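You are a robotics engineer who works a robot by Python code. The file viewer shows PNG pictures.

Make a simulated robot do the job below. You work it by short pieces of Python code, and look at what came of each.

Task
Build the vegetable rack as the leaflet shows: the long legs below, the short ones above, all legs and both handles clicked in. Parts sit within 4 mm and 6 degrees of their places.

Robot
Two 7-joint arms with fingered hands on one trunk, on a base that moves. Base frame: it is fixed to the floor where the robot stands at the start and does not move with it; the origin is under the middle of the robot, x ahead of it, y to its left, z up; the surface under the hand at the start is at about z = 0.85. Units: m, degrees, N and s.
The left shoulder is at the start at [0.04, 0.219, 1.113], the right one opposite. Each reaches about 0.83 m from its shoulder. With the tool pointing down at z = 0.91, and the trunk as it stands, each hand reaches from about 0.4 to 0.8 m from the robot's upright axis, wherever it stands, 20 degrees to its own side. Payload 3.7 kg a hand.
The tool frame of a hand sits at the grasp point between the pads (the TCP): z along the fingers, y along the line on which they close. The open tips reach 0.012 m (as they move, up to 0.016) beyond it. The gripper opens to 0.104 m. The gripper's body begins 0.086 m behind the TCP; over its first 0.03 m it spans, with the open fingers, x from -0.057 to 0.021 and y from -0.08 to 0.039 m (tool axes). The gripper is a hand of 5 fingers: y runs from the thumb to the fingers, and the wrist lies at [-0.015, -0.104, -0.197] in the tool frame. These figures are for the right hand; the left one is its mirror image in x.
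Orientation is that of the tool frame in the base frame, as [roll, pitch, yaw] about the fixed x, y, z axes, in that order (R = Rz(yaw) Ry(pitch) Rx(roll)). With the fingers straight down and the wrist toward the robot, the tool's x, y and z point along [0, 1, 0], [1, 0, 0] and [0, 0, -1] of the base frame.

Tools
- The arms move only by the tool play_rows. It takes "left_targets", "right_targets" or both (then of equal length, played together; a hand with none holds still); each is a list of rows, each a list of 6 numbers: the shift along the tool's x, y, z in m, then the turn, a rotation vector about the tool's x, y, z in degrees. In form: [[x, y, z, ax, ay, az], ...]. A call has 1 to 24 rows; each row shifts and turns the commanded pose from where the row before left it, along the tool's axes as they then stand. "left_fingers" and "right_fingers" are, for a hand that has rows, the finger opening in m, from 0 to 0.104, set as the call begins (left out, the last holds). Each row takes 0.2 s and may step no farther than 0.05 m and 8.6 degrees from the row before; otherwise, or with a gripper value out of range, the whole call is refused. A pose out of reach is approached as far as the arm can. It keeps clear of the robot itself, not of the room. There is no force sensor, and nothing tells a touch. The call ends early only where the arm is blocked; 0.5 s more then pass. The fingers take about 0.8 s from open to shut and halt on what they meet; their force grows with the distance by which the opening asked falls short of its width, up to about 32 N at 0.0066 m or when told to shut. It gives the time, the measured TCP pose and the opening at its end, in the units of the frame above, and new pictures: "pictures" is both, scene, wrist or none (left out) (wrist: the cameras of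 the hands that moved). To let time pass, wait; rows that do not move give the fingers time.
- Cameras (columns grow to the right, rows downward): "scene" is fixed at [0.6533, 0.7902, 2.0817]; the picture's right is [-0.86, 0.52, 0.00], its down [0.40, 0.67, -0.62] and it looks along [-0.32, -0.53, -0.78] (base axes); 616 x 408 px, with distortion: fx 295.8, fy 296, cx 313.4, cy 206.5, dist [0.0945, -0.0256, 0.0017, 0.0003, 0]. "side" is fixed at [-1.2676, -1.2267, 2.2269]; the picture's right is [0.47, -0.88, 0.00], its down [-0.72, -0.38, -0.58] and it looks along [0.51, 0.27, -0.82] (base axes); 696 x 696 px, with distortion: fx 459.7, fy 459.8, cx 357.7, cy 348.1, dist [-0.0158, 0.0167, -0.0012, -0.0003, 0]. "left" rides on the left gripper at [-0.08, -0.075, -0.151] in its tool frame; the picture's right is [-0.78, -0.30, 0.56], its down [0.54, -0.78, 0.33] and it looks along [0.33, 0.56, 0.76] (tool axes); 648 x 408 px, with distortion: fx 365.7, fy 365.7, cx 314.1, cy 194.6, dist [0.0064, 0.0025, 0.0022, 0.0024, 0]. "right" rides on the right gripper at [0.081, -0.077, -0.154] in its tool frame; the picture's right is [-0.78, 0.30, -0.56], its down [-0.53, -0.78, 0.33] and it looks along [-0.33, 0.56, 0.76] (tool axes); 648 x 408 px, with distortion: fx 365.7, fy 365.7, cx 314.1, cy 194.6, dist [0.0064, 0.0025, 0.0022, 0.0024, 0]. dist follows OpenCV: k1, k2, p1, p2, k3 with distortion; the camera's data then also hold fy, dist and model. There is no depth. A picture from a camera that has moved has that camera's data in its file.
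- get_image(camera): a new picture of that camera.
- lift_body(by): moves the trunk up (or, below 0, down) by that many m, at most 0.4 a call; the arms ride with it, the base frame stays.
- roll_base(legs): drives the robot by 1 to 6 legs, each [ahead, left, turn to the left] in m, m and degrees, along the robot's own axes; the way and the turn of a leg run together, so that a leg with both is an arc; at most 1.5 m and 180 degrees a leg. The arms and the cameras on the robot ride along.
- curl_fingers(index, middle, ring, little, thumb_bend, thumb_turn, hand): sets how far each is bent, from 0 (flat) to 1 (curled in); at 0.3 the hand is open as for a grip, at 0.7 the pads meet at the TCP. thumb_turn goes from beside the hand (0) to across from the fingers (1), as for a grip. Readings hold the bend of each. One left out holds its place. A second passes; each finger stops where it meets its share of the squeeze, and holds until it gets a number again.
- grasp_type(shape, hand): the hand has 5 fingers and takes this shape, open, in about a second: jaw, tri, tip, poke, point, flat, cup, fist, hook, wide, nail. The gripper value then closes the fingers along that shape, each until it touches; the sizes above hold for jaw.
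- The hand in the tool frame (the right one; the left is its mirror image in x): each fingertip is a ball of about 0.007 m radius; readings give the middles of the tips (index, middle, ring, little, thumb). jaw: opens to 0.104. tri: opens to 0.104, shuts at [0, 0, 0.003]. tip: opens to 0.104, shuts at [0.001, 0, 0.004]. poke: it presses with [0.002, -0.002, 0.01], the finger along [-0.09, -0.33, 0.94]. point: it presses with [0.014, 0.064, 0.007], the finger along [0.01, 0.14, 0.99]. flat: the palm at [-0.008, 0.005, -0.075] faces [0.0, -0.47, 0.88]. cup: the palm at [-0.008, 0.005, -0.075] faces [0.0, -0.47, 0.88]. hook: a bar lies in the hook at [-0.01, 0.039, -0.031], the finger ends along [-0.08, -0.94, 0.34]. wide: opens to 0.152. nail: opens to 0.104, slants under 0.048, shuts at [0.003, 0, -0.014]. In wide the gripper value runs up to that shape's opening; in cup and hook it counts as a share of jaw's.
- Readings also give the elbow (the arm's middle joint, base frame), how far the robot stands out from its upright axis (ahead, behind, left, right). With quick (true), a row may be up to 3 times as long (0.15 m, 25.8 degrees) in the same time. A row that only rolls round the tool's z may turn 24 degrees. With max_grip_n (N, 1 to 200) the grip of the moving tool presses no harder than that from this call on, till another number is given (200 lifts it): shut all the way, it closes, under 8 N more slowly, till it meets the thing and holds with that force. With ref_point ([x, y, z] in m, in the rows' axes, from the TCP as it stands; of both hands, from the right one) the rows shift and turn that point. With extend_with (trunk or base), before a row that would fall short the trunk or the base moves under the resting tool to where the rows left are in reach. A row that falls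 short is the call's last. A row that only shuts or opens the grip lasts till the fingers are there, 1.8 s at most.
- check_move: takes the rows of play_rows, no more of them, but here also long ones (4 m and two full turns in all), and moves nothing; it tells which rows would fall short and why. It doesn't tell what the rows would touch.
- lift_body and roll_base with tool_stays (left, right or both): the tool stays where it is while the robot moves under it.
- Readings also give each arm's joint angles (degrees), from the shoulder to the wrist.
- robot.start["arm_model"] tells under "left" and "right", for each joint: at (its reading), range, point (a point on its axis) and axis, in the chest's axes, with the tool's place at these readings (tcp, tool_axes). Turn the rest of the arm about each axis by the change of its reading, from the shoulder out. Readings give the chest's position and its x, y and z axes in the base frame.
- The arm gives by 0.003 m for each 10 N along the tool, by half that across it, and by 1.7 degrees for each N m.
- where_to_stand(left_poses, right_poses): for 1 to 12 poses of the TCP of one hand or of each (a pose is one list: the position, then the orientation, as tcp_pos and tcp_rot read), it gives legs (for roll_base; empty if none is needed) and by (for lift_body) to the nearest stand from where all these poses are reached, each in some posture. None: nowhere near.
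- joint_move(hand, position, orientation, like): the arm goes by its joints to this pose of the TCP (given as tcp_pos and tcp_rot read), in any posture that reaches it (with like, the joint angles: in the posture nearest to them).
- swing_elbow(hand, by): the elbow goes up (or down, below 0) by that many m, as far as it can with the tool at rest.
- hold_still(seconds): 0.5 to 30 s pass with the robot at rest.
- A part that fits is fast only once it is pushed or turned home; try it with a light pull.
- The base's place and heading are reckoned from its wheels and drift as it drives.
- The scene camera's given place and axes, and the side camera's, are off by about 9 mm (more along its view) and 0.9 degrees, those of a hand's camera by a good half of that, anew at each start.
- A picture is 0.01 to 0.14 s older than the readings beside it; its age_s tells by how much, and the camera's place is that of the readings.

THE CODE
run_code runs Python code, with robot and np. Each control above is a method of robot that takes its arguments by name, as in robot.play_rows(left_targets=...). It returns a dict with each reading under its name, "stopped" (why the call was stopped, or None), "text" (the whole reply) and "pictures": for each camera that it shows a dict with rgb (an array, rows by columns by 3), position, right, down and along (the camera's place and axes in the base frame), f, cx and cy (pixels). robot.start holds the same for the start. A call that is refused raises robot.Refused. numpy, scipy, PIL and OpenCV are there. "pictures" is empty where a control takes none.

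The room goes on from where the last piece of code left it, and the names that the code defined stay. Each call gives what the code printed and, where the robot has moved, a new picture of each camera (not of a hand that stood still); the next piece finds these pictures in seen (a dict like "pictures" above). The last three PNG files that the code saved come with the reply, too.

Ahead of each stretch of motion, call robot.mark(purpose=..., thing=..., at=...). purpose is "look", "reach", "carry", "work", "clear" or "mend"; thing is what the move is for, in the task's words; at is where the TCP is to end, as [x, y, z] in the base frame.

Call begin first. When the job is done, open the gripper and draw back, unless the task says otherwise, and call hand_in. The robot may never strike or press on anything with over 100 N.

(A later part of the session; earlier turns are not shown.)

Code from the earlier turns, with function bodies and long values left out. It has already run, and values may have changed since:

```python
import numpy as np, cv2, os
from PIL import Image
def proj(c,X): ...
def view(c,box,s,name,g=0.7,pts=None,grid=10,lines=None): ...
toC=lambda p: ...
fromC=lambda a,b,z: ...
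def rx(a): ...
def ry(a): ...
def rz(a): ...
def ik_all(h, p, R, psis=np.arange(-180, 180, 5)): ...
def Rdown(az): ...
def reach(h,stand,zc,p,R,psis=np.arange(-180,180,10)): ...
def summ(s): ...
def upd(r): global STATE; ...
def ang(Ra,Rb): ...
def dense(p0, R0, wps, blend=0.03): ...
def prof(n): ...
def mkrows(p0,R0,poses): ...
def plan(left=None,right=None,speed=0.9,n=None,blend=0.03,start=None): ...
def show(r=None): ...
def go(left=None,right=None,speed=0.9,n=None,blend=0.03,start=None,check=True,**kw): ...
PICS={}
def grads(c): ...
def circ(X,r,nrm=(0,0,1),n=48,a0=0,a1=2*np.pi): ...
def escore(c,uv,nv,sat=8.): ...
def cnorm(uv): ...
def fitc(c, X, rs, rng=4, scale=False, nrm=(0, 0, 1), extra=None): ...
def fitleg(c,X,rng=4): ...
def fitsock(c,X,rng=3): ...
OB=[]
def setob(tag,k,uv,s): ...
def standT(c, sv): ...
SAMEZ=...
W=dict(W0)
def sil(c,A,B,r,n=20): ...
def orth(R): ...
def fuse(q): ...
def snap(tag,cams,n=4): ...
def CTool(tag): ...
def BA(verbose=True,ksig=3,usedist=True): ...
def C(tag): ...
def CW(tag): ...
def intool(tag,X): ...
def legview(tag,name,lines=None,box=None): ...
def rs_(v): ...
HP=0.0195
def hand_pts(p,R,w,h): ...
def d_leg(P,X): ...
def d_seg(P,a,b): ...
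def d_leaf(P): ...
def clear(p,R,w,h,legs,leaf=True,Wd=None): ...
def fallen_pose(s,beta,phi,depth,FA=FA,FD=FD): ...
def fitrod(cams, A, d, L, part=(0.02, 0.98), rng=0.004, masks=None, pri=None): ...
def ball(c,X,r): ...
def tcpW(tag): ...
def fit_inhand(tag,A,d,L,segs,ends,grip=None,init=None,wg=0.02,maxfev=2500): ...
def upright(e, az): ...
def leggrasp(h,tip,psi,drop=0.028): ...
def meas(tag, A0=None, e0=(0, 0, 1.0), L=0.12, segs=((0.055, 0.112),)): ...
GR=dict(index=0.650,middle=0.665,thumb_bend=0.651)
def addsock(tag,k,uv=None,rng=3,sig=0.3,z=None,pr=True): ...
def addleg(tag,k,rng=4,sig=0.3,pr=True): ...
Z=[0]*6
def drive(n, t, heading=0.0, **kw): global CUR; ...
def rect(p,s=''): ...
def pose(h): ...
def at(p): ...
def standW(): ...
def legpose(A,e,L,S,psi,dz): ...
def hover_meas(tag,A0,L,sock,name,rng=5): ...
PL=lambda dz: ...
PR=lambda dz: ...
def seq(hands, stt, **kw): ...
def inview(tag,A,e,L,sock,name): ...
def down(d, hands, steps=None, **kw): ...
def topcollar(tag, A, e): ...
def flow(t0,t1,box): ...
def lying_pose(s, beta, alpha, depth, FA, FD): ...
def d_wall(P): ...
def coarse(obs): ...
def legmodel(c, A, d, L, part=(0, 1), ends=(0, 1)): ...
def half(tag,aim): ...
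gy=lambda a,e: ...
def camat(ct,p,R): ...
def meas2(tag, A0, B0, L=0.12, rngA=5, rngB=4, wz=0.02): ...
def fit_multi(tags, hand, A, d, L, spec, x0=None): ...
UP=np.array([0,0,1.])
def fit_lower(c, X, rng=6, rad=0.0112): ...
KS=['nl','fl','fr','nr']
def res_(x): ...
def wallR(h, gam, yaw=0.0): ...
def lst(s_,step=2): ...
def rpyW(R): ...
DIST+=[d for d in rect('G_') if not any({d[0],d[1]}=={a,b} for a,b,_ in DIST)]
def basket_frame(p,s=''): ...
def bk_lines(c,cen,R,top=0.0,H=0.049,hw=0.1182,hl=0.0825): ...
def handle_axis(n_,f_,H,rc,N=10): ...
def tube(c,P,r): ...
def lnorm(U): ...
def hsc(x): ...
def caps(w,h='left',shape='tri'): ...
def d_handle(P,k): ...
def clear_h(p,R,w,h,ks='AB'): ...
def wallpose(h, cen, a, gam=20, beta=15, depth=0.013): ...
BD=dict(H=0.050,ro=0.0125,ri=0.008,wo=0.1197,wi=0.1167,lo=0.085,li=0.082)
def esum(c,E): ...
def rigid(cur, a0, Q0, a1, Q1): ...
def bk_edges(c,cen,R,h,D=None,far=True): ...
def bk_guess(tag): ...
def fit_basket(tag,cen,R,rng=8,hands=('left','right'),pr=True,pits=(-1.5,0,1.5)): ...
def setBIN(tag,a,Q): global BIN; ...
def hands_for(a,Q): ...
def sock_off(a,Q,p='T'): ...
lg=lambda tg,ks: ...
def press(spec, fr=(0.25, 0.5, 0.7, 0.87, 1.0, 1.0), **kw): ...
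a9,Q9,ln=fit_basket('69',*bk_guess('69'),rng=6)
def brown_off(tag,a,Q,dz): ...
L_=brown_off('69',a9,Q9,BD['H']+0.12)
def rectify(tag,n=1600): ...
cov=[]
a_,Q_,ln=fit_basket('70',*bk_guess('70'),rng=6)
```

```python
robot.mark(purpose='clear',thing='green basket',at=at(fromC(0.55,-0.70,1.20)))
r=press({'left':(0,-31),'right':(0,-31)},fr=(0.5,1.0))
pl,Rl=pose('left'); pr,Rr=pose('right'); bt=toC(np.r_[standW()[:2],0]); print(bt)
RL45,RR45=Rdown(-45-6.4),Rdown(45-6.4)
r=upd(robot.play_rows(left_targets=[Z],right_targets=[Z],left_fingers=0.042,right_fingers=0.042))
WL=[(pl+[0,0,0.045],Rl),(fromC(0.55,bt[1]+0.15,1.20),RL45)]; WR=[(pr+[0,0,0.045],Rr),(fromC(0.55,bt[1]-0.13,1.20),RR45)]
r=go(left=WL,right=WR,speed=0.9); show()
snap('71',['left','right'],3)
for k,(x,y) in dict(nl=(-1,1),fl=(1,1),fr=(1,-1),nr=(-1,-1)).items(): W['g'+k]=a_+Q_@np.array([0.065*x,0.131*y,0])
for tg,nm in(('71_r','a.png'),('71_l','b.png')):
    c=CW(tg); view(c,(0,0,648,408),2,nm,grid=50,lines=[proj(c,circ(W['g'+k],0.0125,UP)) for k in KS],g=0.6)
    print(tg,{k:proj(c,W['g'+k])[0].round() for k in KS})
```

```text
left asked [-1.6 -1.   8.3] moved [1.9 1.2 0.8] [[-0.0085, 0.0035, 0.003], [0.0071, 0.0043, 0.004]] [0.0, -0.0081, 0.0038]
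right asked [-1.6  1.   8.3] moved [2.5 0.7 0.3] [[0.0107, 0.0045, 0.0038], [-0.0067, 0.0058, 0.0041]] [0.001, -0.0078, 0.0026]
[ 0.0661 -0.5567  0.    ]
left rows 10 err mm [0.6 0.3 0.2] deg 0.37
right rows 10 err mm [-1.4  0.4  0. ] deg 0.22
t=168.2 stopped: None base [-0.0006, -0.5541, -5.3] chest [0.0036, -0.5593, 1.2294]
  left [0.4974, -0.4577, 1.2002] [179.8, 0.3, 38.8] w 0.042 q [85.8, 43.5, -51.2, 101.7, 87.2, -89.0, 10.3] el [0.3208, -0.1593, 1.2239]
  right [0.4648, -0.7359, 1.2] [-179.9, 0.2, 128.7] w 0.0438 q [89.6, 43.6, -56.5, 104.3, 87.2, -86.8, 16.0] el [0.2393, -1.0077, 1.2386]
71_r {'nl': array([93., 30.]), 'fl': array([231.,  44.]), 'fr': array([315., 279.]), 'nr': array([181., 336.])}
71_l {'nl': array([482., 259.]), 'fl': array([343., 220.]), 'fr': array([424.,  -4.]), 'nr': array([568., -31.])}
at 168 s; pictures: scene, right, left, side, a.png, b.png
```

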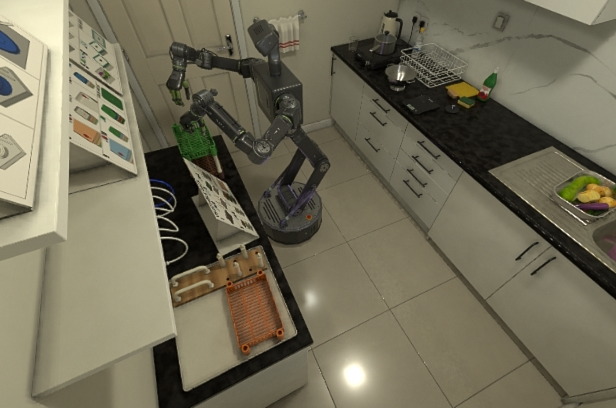

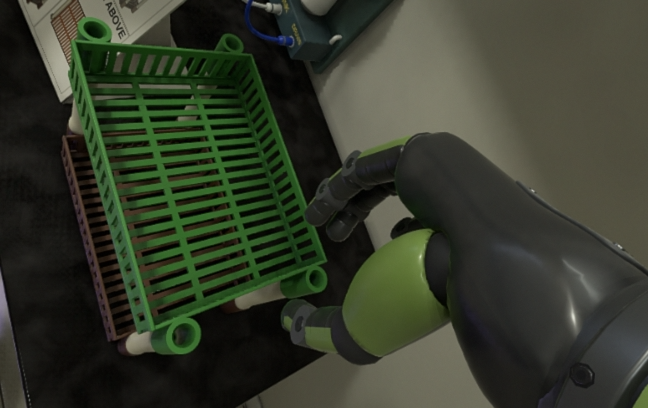

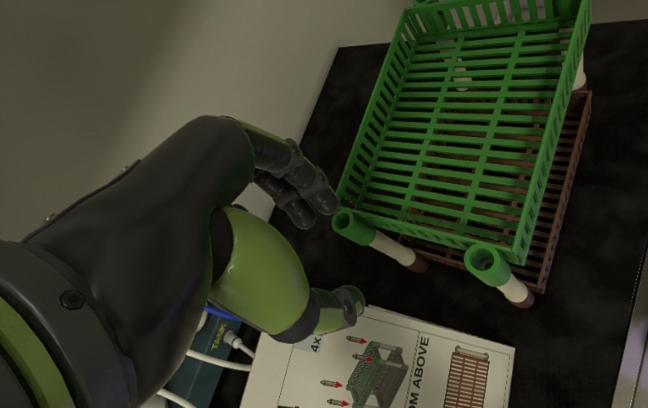

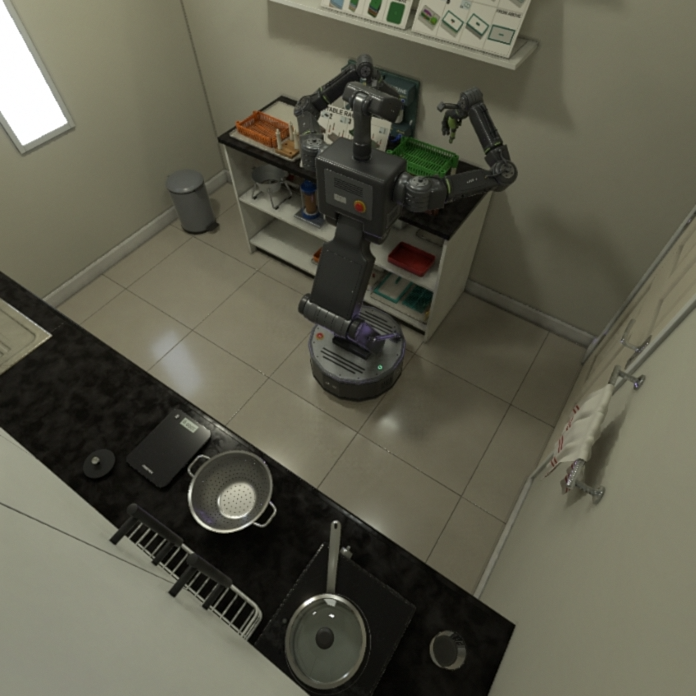

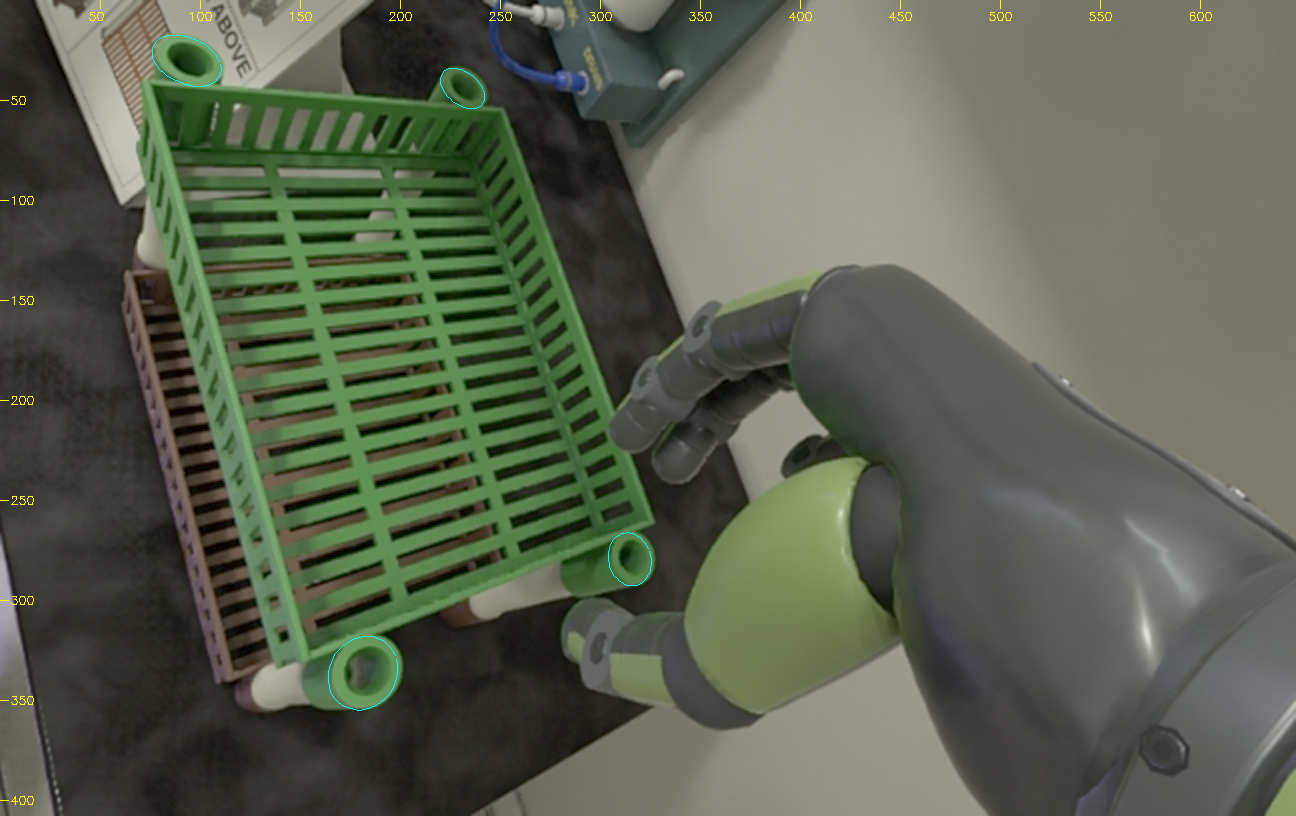

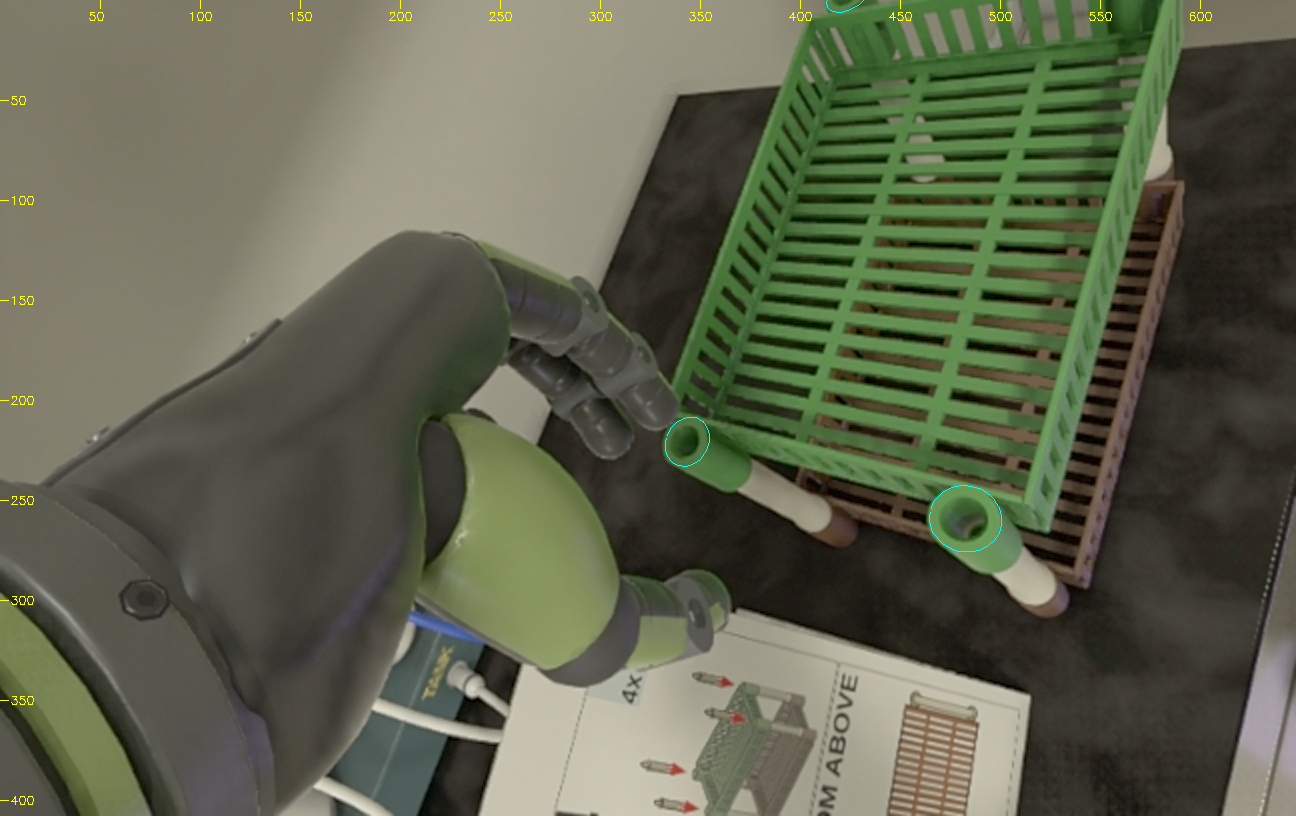

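```python
def fitsock(c,X,rng=3): return fitc(c,X,[0.0084,0.0125],rng=rng)
for k in KS: addsock('71_r','g'+k)
for k in('nl','fl'): addsock('71_l','g'+k)
DIST+=rect('g'); SAMEZ.append(['g'+k for k in KS]); _=BA(ksig=5,verbose=False)
print({k:((toC(W['g'+k])-toC(W['T'+k]))*1000).round(1) for k in KS})
view(CW('71_r'),(155,310,210,365),16,'a.png',grid=10,g=0.6); view(CW('71_l'),(455,232,510,287),16,'b.png',grid=10,g=0.6)
stS=np.r_[fromC(0.05,0.16,0)[:2],-6.4]
def legtop(k,h,psi): 
    R=Rdown(psi-6.4); return W[k]+[0,0,-0.040]-R@np.array([0.0015 if h=='left' else -0.0015,0,0]),R
for k,h,psi in(('B3','right',45),('A4','left',-45),('B1','right',45),('A2','left',-45)):
    p,R=legtop(k,h,psi); print(k,clear(p,R,0.042,h,[a for a in('A2','A4','B1','B3') if a!=k]),clear_h(p,R,0.042,h),summ(reach(h,stS,1.23,p,R)))
for z in(1.135,1.19,1.24):
    print(z,summ(reach('right',np.r_[fromC(0.05,-0.572,0)[:2],-6.4],1.23,fromC(0.635,-0.703,z),RR45)),summ(reach('right',np.r_[fromC(0.05,-0.572,0)[:2],-6.4],1.23,fromC(0.505,-0.703,z),RR45)))
```

```text
71_r gnl [ 1.5 -0.4] 2.03
71_r gfl [ 1.1 -0.8] 1.86
71_r gfr [ 1.7 -0.6] 1.89
71_r gnr [ 2.  -0.7] 2.06
71_l gnl [-0.9  0.5] 1.79
71_l gfl [-1.1  0.4] 1.69
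{'nl': array([-0.8,  0. , 30.7]), 'fl': array([-0.9,  1.3, 30.8]), 'fr': array([ 1.9,  1.2, 30.3]), 'nr': array([ 1.9,  0. , 30.4])}
B3 {'A2': '30t', 'A4': '37l', 'B1': '56t', 'leaf': '49wrist'} {'A': '97l', 'B': '83l'} psi90 m43 q[ 81  20 -94  86  64 -48  29]
A4 {'A2': '57t', 'B1': '107tm', 'B3': '30t', 'leaf': '60cam'} {'A': '38m', 'B': '68l'} psi90 m37 q[ 81  14 -94  70  74 -46  17]
B1 {'A2': '37l', 'A4': '100l', 'B3': '39l', 'leaf': '97wrist'} {'A': '179l', 'B': '171l'} psi50 m34 q[ 47  19 -59 110  38 -80  25]
A2 {'A4': '40l', 'B1': '30t', 'B3': '37l', 'leaf': '40pi'} {'A': '125l', 'B': '135l'} psi80 m46 q[ 73  23 -86  98  53 -58  36]
1.135 psi90 m53 q[102  38 -90  80 100 -62  -3] psi70 m30 q[ 81  49 -59 114  83 -80  18]
1.19 psi90 m48 q[108  36 -90  75 104 -67  -4] psi80 m35 q[101  50 -74 109  95 -75  18]
1.24 psi100 m45 q[ 119   32 -102   69  117  -66   -9] psi90 m40 q[120  49 -90 104 107 -71  14]
at 168 s; pictures: a.png, b.png
```

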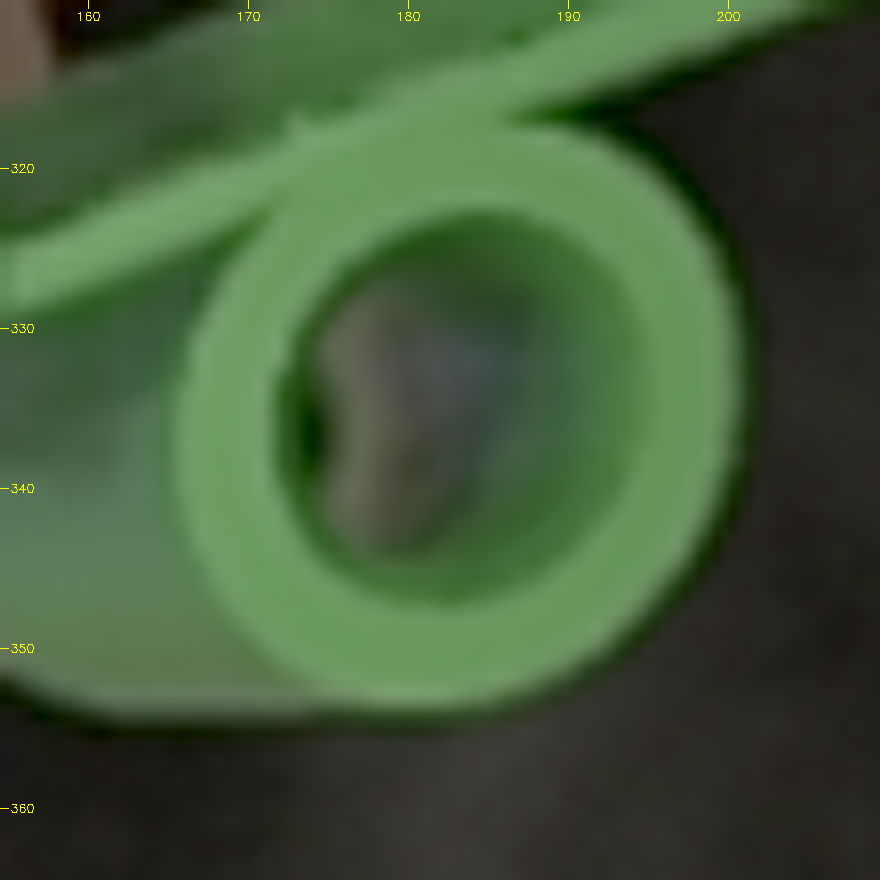

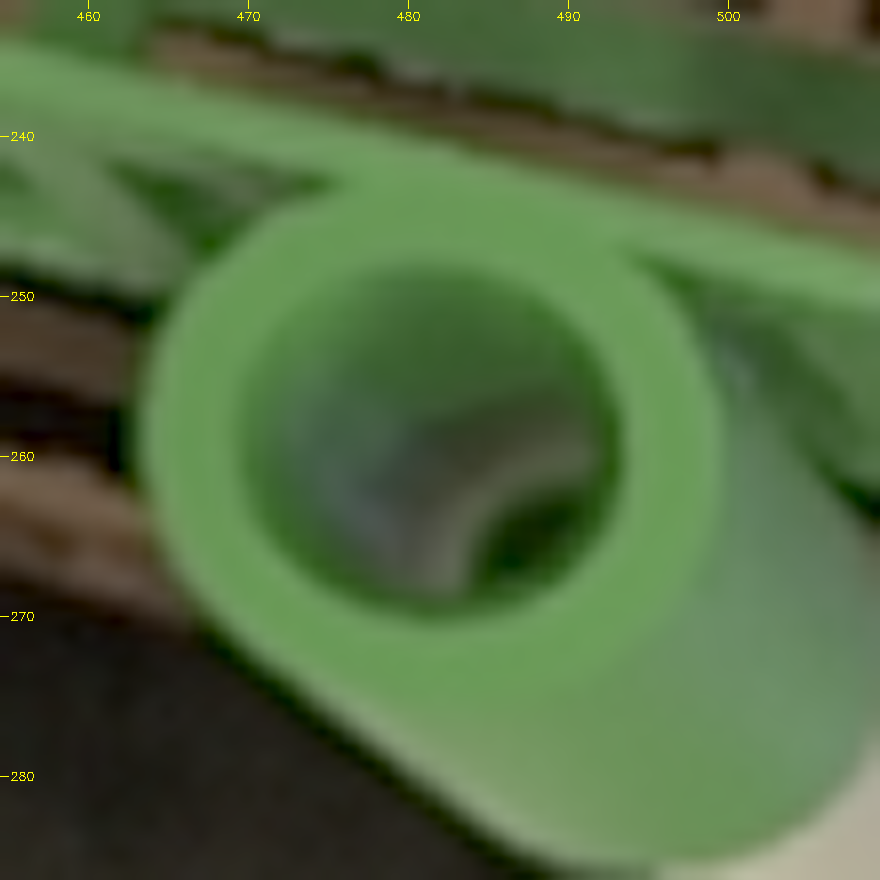

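```python
robot.mark(purpose='reach',thing='short leg',at=at(legtop('B3','right',45)[0]))
r=drive(0.055,0.175); show()
snap('72',['left','right'],3)
ks=['A2','A4','B1','B3']; os_=['O_nr3','O_fr3','O_fl3','O_nl3']
for tg,nm in(('72_r','a.png'),('72_l','b.png')):
    c=CW(tg); view(c,(0,0,648,408),2,nm,grid=50,lines=[proj(c,circ(W[k]-[0,0,HP],0.0112,UP)) for k in ks]+[proj(c,circ(W[k],0.0125,UP)) for k in os_],g=0.6)
    print(tg,{k:proj(c,W[k])[0].round() for k in ks+os_})
```

```text
drove [-0.005  0.732] -1.0 now [0.05  0.158 0.   ] -6.0 None
t=172.7 stopped: None base [0.0671, 0.151, -6.0] chest [0.0708, 0.1524, 1.2299]
  left [0.567, 0.2484, 1.1995] [179.8, 0.1, 37.9] w 0.042 q [85.8, 43.5, -51.2, 101.7, 87.2, -89.0, 10.3] el [0.3917, 0.5468, 1.2234]
  right [0.5293, -0.0302, 1.1983] [-180.0, 0.2, 127.9] w 0.0438 q [89.5, 43.6, -56.5, 104.4, 87.1, -86.8, 16.0] el [0.3023, -0.3016, 1.2411]
72_r {'A2': array([165., 213.]), 'A4': array([247., 195.]), 'B1': array([ 93., 158.]), 'B3': array([190., 147.]), 'O_nr3': array([ 93., 145.]), 'O_fr3': array([199., 140.]), 'O_fl3': array([153., -15.]), 'O_nl3': array([ 50., -37.])}
72_l {'A2': array([498., 136.]), 'A4': array([411., 131.]), 'B1': array([537., 205.]), 'B3': array([435., 189.]), 'O_nr3': array([515., 262.]), 'O_fr3': array([408., 231.]), 'O_fl3': array([339., 429.]), 'O_nl3': array([441., 509.])}
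at 173 s; pictures: scene, right, left, side, a.png, b.png
```

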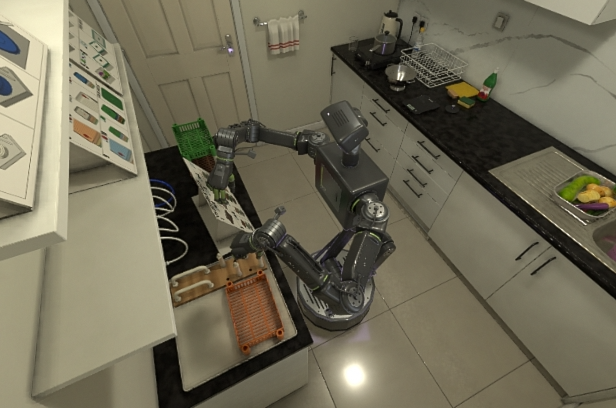

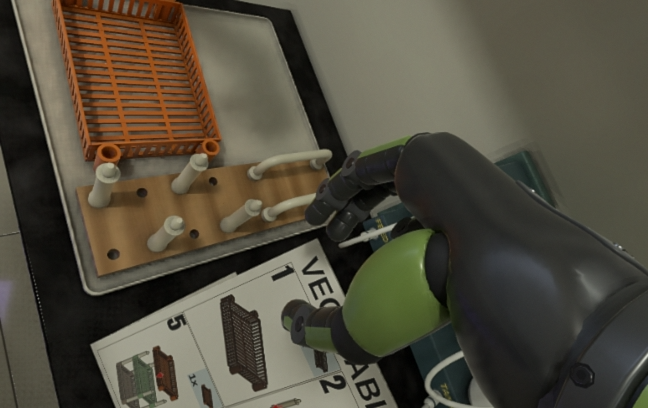

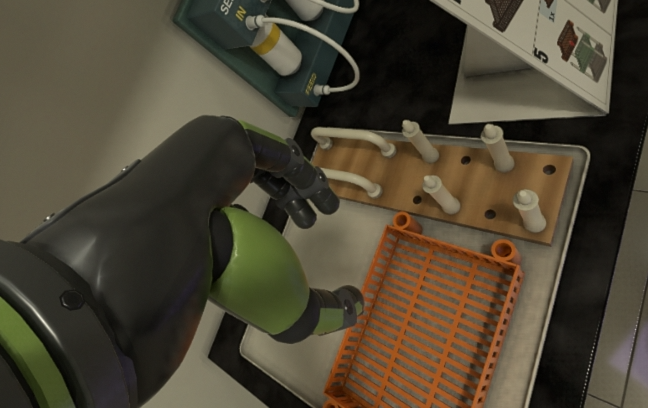

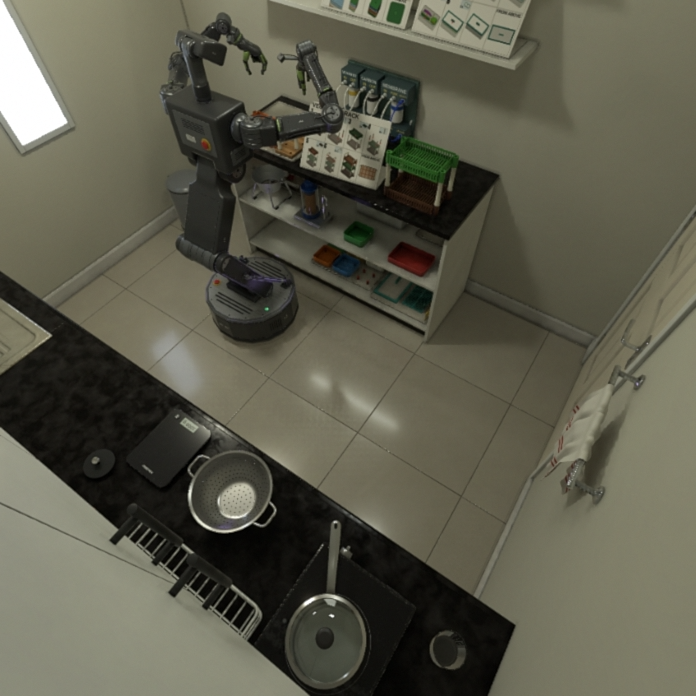

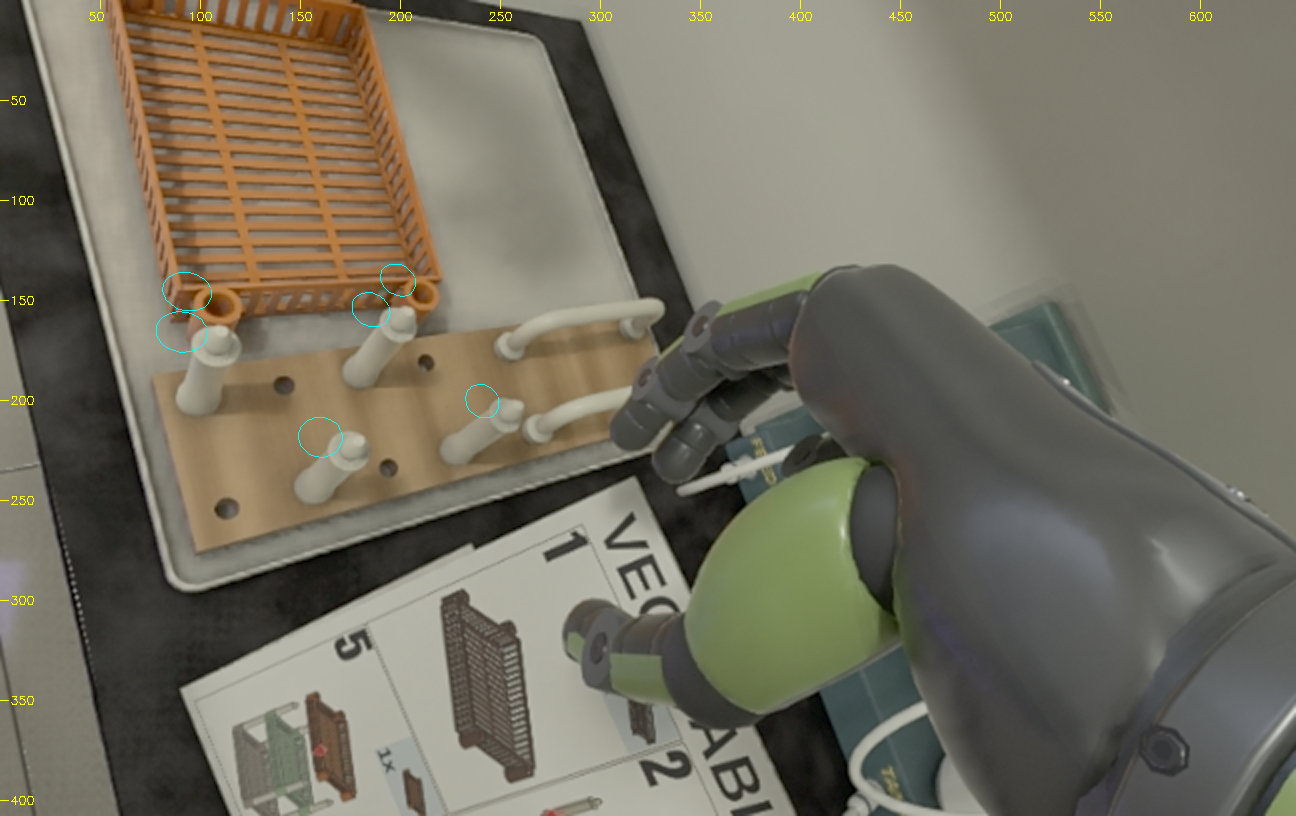

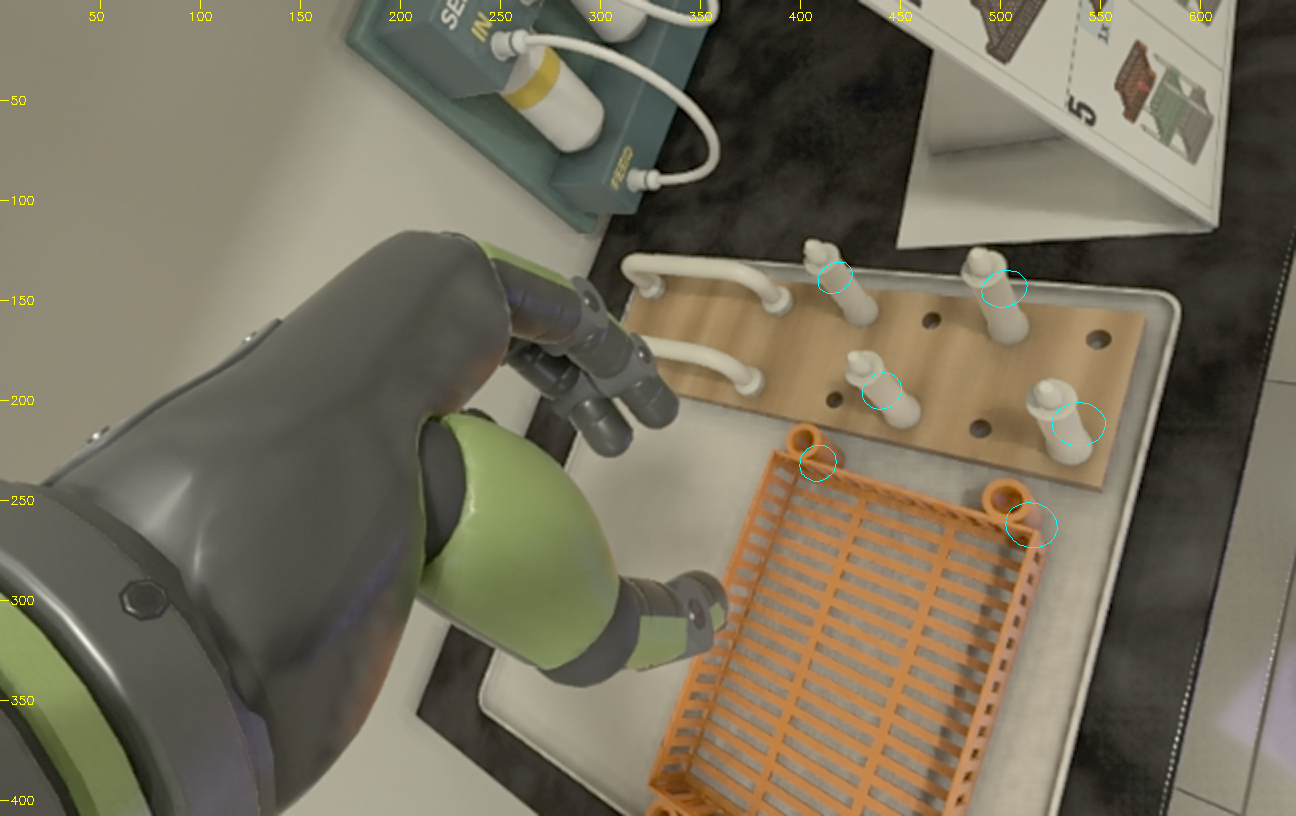

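```python
coarse([('72_l','O_nr3',(503,250)),('72_l','O_fr3',(401.5,220)),('72_l','B1',(523,192)),('72_l','A2',(490,126)),('72_l','A4',(404.5,122)),('72_r','O_nr3',(108.5,153)),('72_r','O_fr3',(211,148)),('72_r','A2',(179,220)),('72_r','A4',(259,203))])
for tg in('72_l','72_r'):
    for k in('A2','A4','B1','B3'): addleg(tg,k,rng=3)
    for k in('O_nr3','O_fr3'): addsock(tg,k)
_=BA(ksig=5); print(toC(np.r_[standW()[:2],0]),{k:toC(W[k]).round(4) for k in('A2','A4','B1','B3')})
def audit(path,wl=0.042,wr=0.042,legs=(),hang={},others=None):
    n=len(next(iter(path.values())))
    for i in range(n):
        P={h:(path[h][i] if h in path else pose(h)) for h in('left','right')}; HP_={h:hand_pts(*P[h],w,h) for h,w in(('left',wl),('right',wr))}
        for h in hang:
            p,R=P[h]; ex=p+np.outer(np.linspace(-0.04,hang[h],8),R[:,2]); N,X,Rr=HP_[h]; HP_[h]=(np.r_[N,['leg']*8],np.vstack([X,ex]),np.r_[Rr,[0.011]*8])
        D=np.linalg.norm(HP_['left'][1][:,None]-HP_['right'][1][None],axis=2)-HP_['left'][2][:,None]-HP_['right'][2][None]
        s='%2d hands %3.0f'%(i,D.min()*1000)
        for h in path:
            N,X,Rr=HP_[h]; d={k:d_leg(X,W[k])-Rr for k in legs}; d['leaf']=d_leaf(X)-Rr; k=min(d,key=lambda k:d[k].min())
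            s+=' | %s %s %s %.0f%s leaf %.0f'%(h,toC(P[h][0]).round(3),k,d[k].min()*1000,N[d[k].argmin()],d['leaf'].min()*1000)
        print(s)
gB3=legtop('B3','right',45); aimR=(gB3[0]+[0,0,0.07],gB3[1])
WR=[(fromC(0.55,0.16,1.12),RR45),aimR]
rows,path=plan(right=WR,speed=0.85); audit(path,legs=['A2','A4','B1','B3']); print(robot.check_move(**rows)['text'][:60])
```

```text
stand [-0.0067 -0.0022  0.0152] 0.87 rms 0.6
72_l A2 [-1.2 -0.3] 2.12
72_l A4 [-0.9 -0. ] 2.03
72_l B1 [-0.9  0.3] 1.68
72_l B3 [-0.9  0.1] 1.69
72_l O_nr3 [-0.9  0.2] 1.92
72_l O_fr3 [-0.9  0.3] 1.9
72_r A2 [ 0.1 -0.5] 1.69
72_r A4 [-0.3 -0.7] 1.65
72_r B1 [ 0.  -0.6] 2.02
72_r B3 [-0.2 -0.5] 1.95
72_r O_nr3 [-0.  -0.3] 2.07
72_r O_fr3 [-0.2 -0.5] 1.95
left [ -5.    4.6 -16.2] [-0.18 -0.52 -0.23] +- [0.3 0.3 0.4] [0.05 0.05 0.06]
right [ -2.   -0.9 -13.1] [0.17 0.28 0.19] +- [0.4 0.4 0.4] [0.06 0.06 0.07]
0_r 3 rms 0.47 worst br_nl [-0.8 -0.8] pose noise [0. 0. 0.] [-0.01 -0.    0.01]
72_l 6 rms 0.15 worst A2 [0.2 0.3] pose noise [-0.1  0.  -0.3] [0.03 0.04 0.01]
72_r 6 rms 0.08 worst A4 [0.2 0.1] pose noise [ 0.1 -0.   0.1] [ 0.   -0.02 -0.01]
[0.043  0.1546 0.    ] {'A2': array([0.5358, 0.1211, 0.9788]), 'A4': array([0.6359, 0.1213, 0.9788]), 'B1': array([0.4859, 0.1911, 0.9787]), 'B3': array([0.5853, 0.1909, 0.9788])}
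 0 hands 178 | right [0.526 0.044 1.192] leaf 79m leaf 79
 1 hands 155 | right [0.531 0.068 1.177] leaf 70m leaf 70
 2 hands 129 | right [0.538 0.099 1.157] leaf 74m leaf 74
 3 hands 101 | right [0.544 0.131 1.138] leaf 81l leaf 81
 4 hands  83 | right [0.552 0.157 1.115] leaf 84l leaf 84
 5 hands  85 | right [0.562 0.171 1.082] leaf 84l leaf 84
 6 hands  96 | right [0.572 0.181 1.047] B3 58m leaf 72
 7 hands  89 | right [0.581 0.189 1.021] B3 37m leaf 66
 8 hands  87 | right [0.584 0.192 1.009] B3 29t leaf 64
every row is in reach
right fingertips at the last pose, as
at 173 s; pictures: scene, side
```

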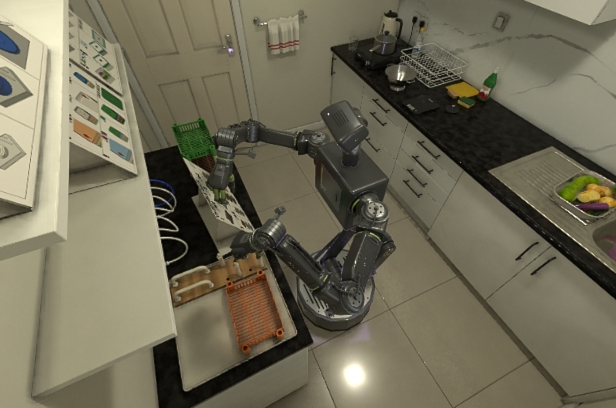

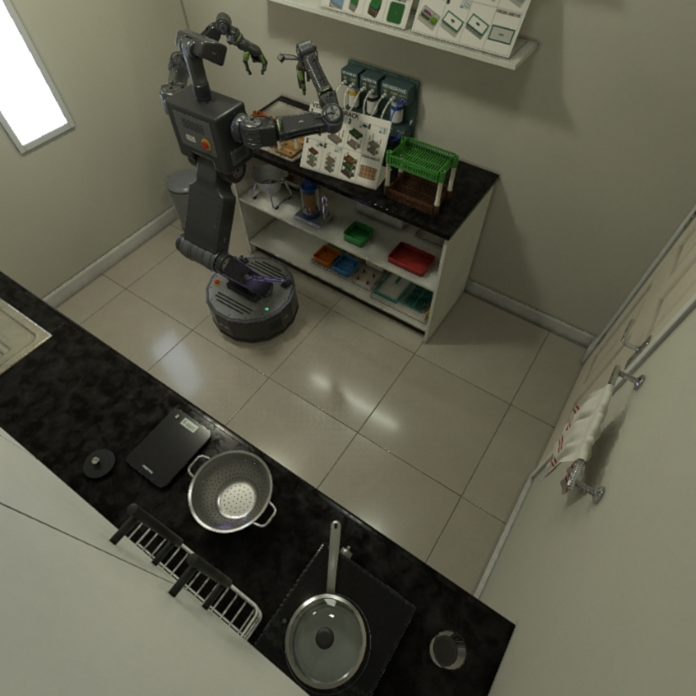

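```python
def topmeas(tag,k,h,png):
    # where the standing leg k is in the tool, from its collar
    ln=addleg(tag,k,rng=5); c=CTool(tag); p,R=tcpW(tag); A0=R.T@(W[k]-[0,0,HP]-p); B0=R.T@(W[k]-[0,0,HP+0.085]-p)
    OB[:]=[o for o in OB if not(o[0]==tag and o[1]==k)]
    A_,e_,sc_,ln=meas2(tag,A0,B0,L=0.085,rngA=2,rngB=2,wz=0.3); print(tag,'model',A0.round(4),'seen',A_.round(4),(A_+e_*0.085).round(4),round(sc_,1))
    view(c,(170,190,420,350) if h=='right' else (220,180,470,340),5,png,grid=20,lines=ln,g=0.6); return A_,e_
r=go(right=[(fromC(0.55,0.16,1.12),RR45),(gB3[0]+[0,0,0.075],gB3[1]),gB3],speed=0.8,blend=0.025,start={'right':tcpW('72_r')})
snap('73',['right'],3)
AR,eR=topmeas('73_r','B3','right','a.png')
```

```text
right rows 11 err mm [1.9 0.4 2. ] deg 0.31
73_r B3 [ 1.  -0.6] 1.43
73_r model [-0.0014 -0.0017 -0.019 ] seen [-0.0018 -0.0011 -0.0192] [-0.002  -0.0005  0.0658] 11.0
at 176 s; pictures: scene, right, side, a.png
```

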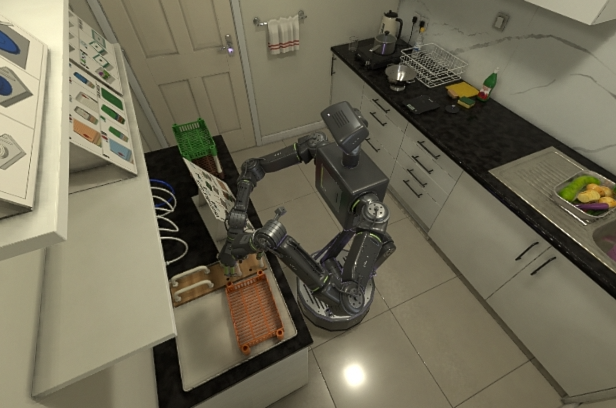

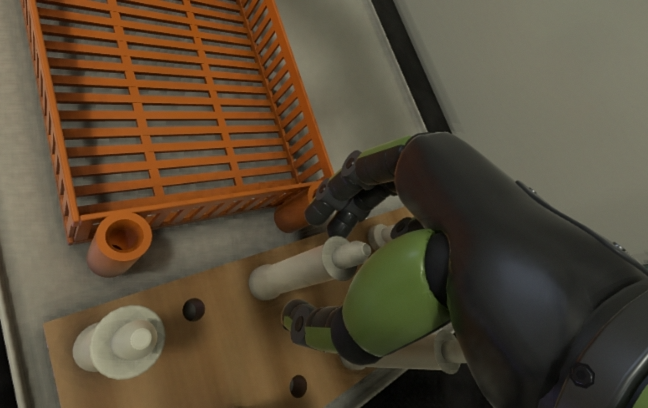

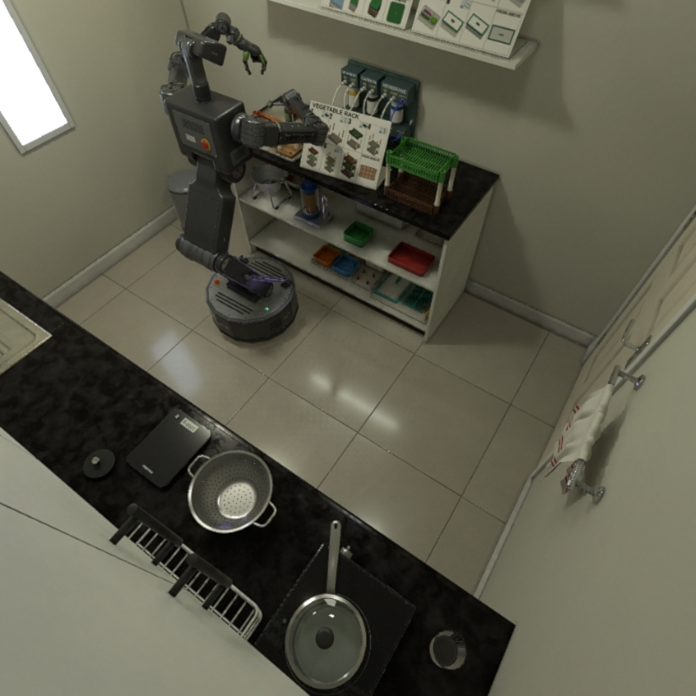

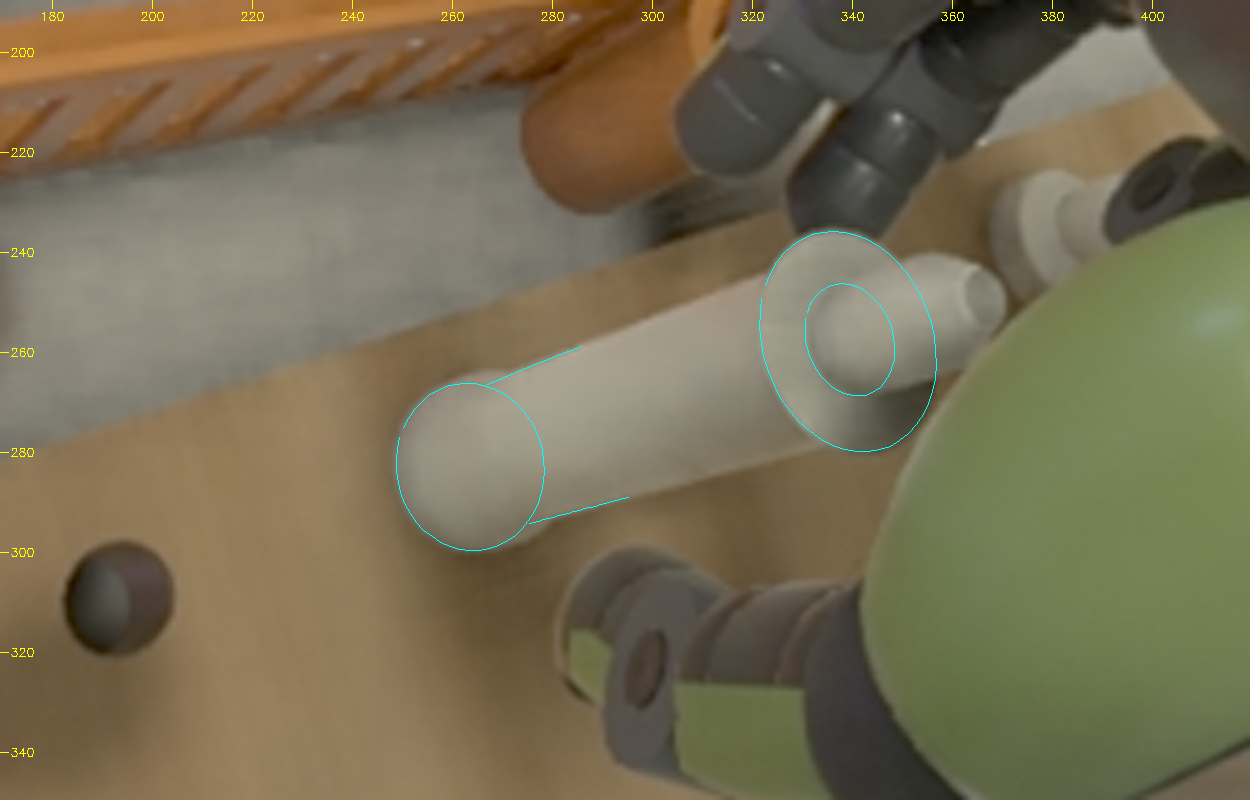

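```python
def pick_close(h,tag,A0,png):
    r=upd(robot.curl_fingers(hand=h,**GR)); r=upd(robot.hold_still(seconds=0.5)); print(r[h+'_fingertips'])
    snap(tag+'a',[h],2); A_,e_,sc_,ln=meas2(tag+'a_'+h[0],A0,A0+[0,0,0.085],L=0.085,rngA=4,rngB=3,wz=0.2); print('closed',A_.round(4),(A_+e_*0.085).round(4),round(sc_,1))
    view(CTool(tag+'a_'+h[0]),(170,190,420,350) if h=='right' else (220,180,470,340),5,png,grid=20,lines=ln,g=0.6)
    if sc_<7 or np.linalg.norm(A_[:2])>0.007: return None
    robot.mark(purpose='carry',thing='short leg',at=at(pose(h)[0]+[0,0,0.25]))
    r=down([-0.004,-0.010,-0.014],[h]); snap(tag,[h],3)
    A_,e_,sc_,ln=meas2(tag+'_'+h[0],A_,A_+e_*0.085,L=0.085,rngA=4,rngB=8,wz=0.2); print('lifted',A_.round(4),(A_+e_*0.085).round(4),round(sc_,1))
    view(CTool(tag+'_'+h[0]),(170,190,420,350) if h=='right' else (220,180,470,340),5,png,grid=20,lines=ln,g=0.6); return A_,e_
AR,eR=pick_close('right','74',AR,'a.png')
```

```text
[[0.0063, 0.0143, 0.0043], [-0.0127, 0.0117, 0.0034], [-0.0247, -0.0071, -0.0554], [-0.0362, -0.0086, -0.0621], [0.0001, -0.0141, 0.0016]]
closed [-0.0033  0.0014 -0.0194] [-0.0019 -0.0007  0.0656] 11.1
right moved mm [-1.9 -0.6 25.4] z 0.9661 [[0.0063, 0.015, 0.0042], [-0.0106, 0.0146, 0.0037]] [0.0, -0.0139, 0.0025] 0.0154
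lifted [-0.003   0.0018 -0.0195] [ 0.0003 -0.004   0.0652] 11.5
at 179 s; pictures: scene, right, side, a.png
```

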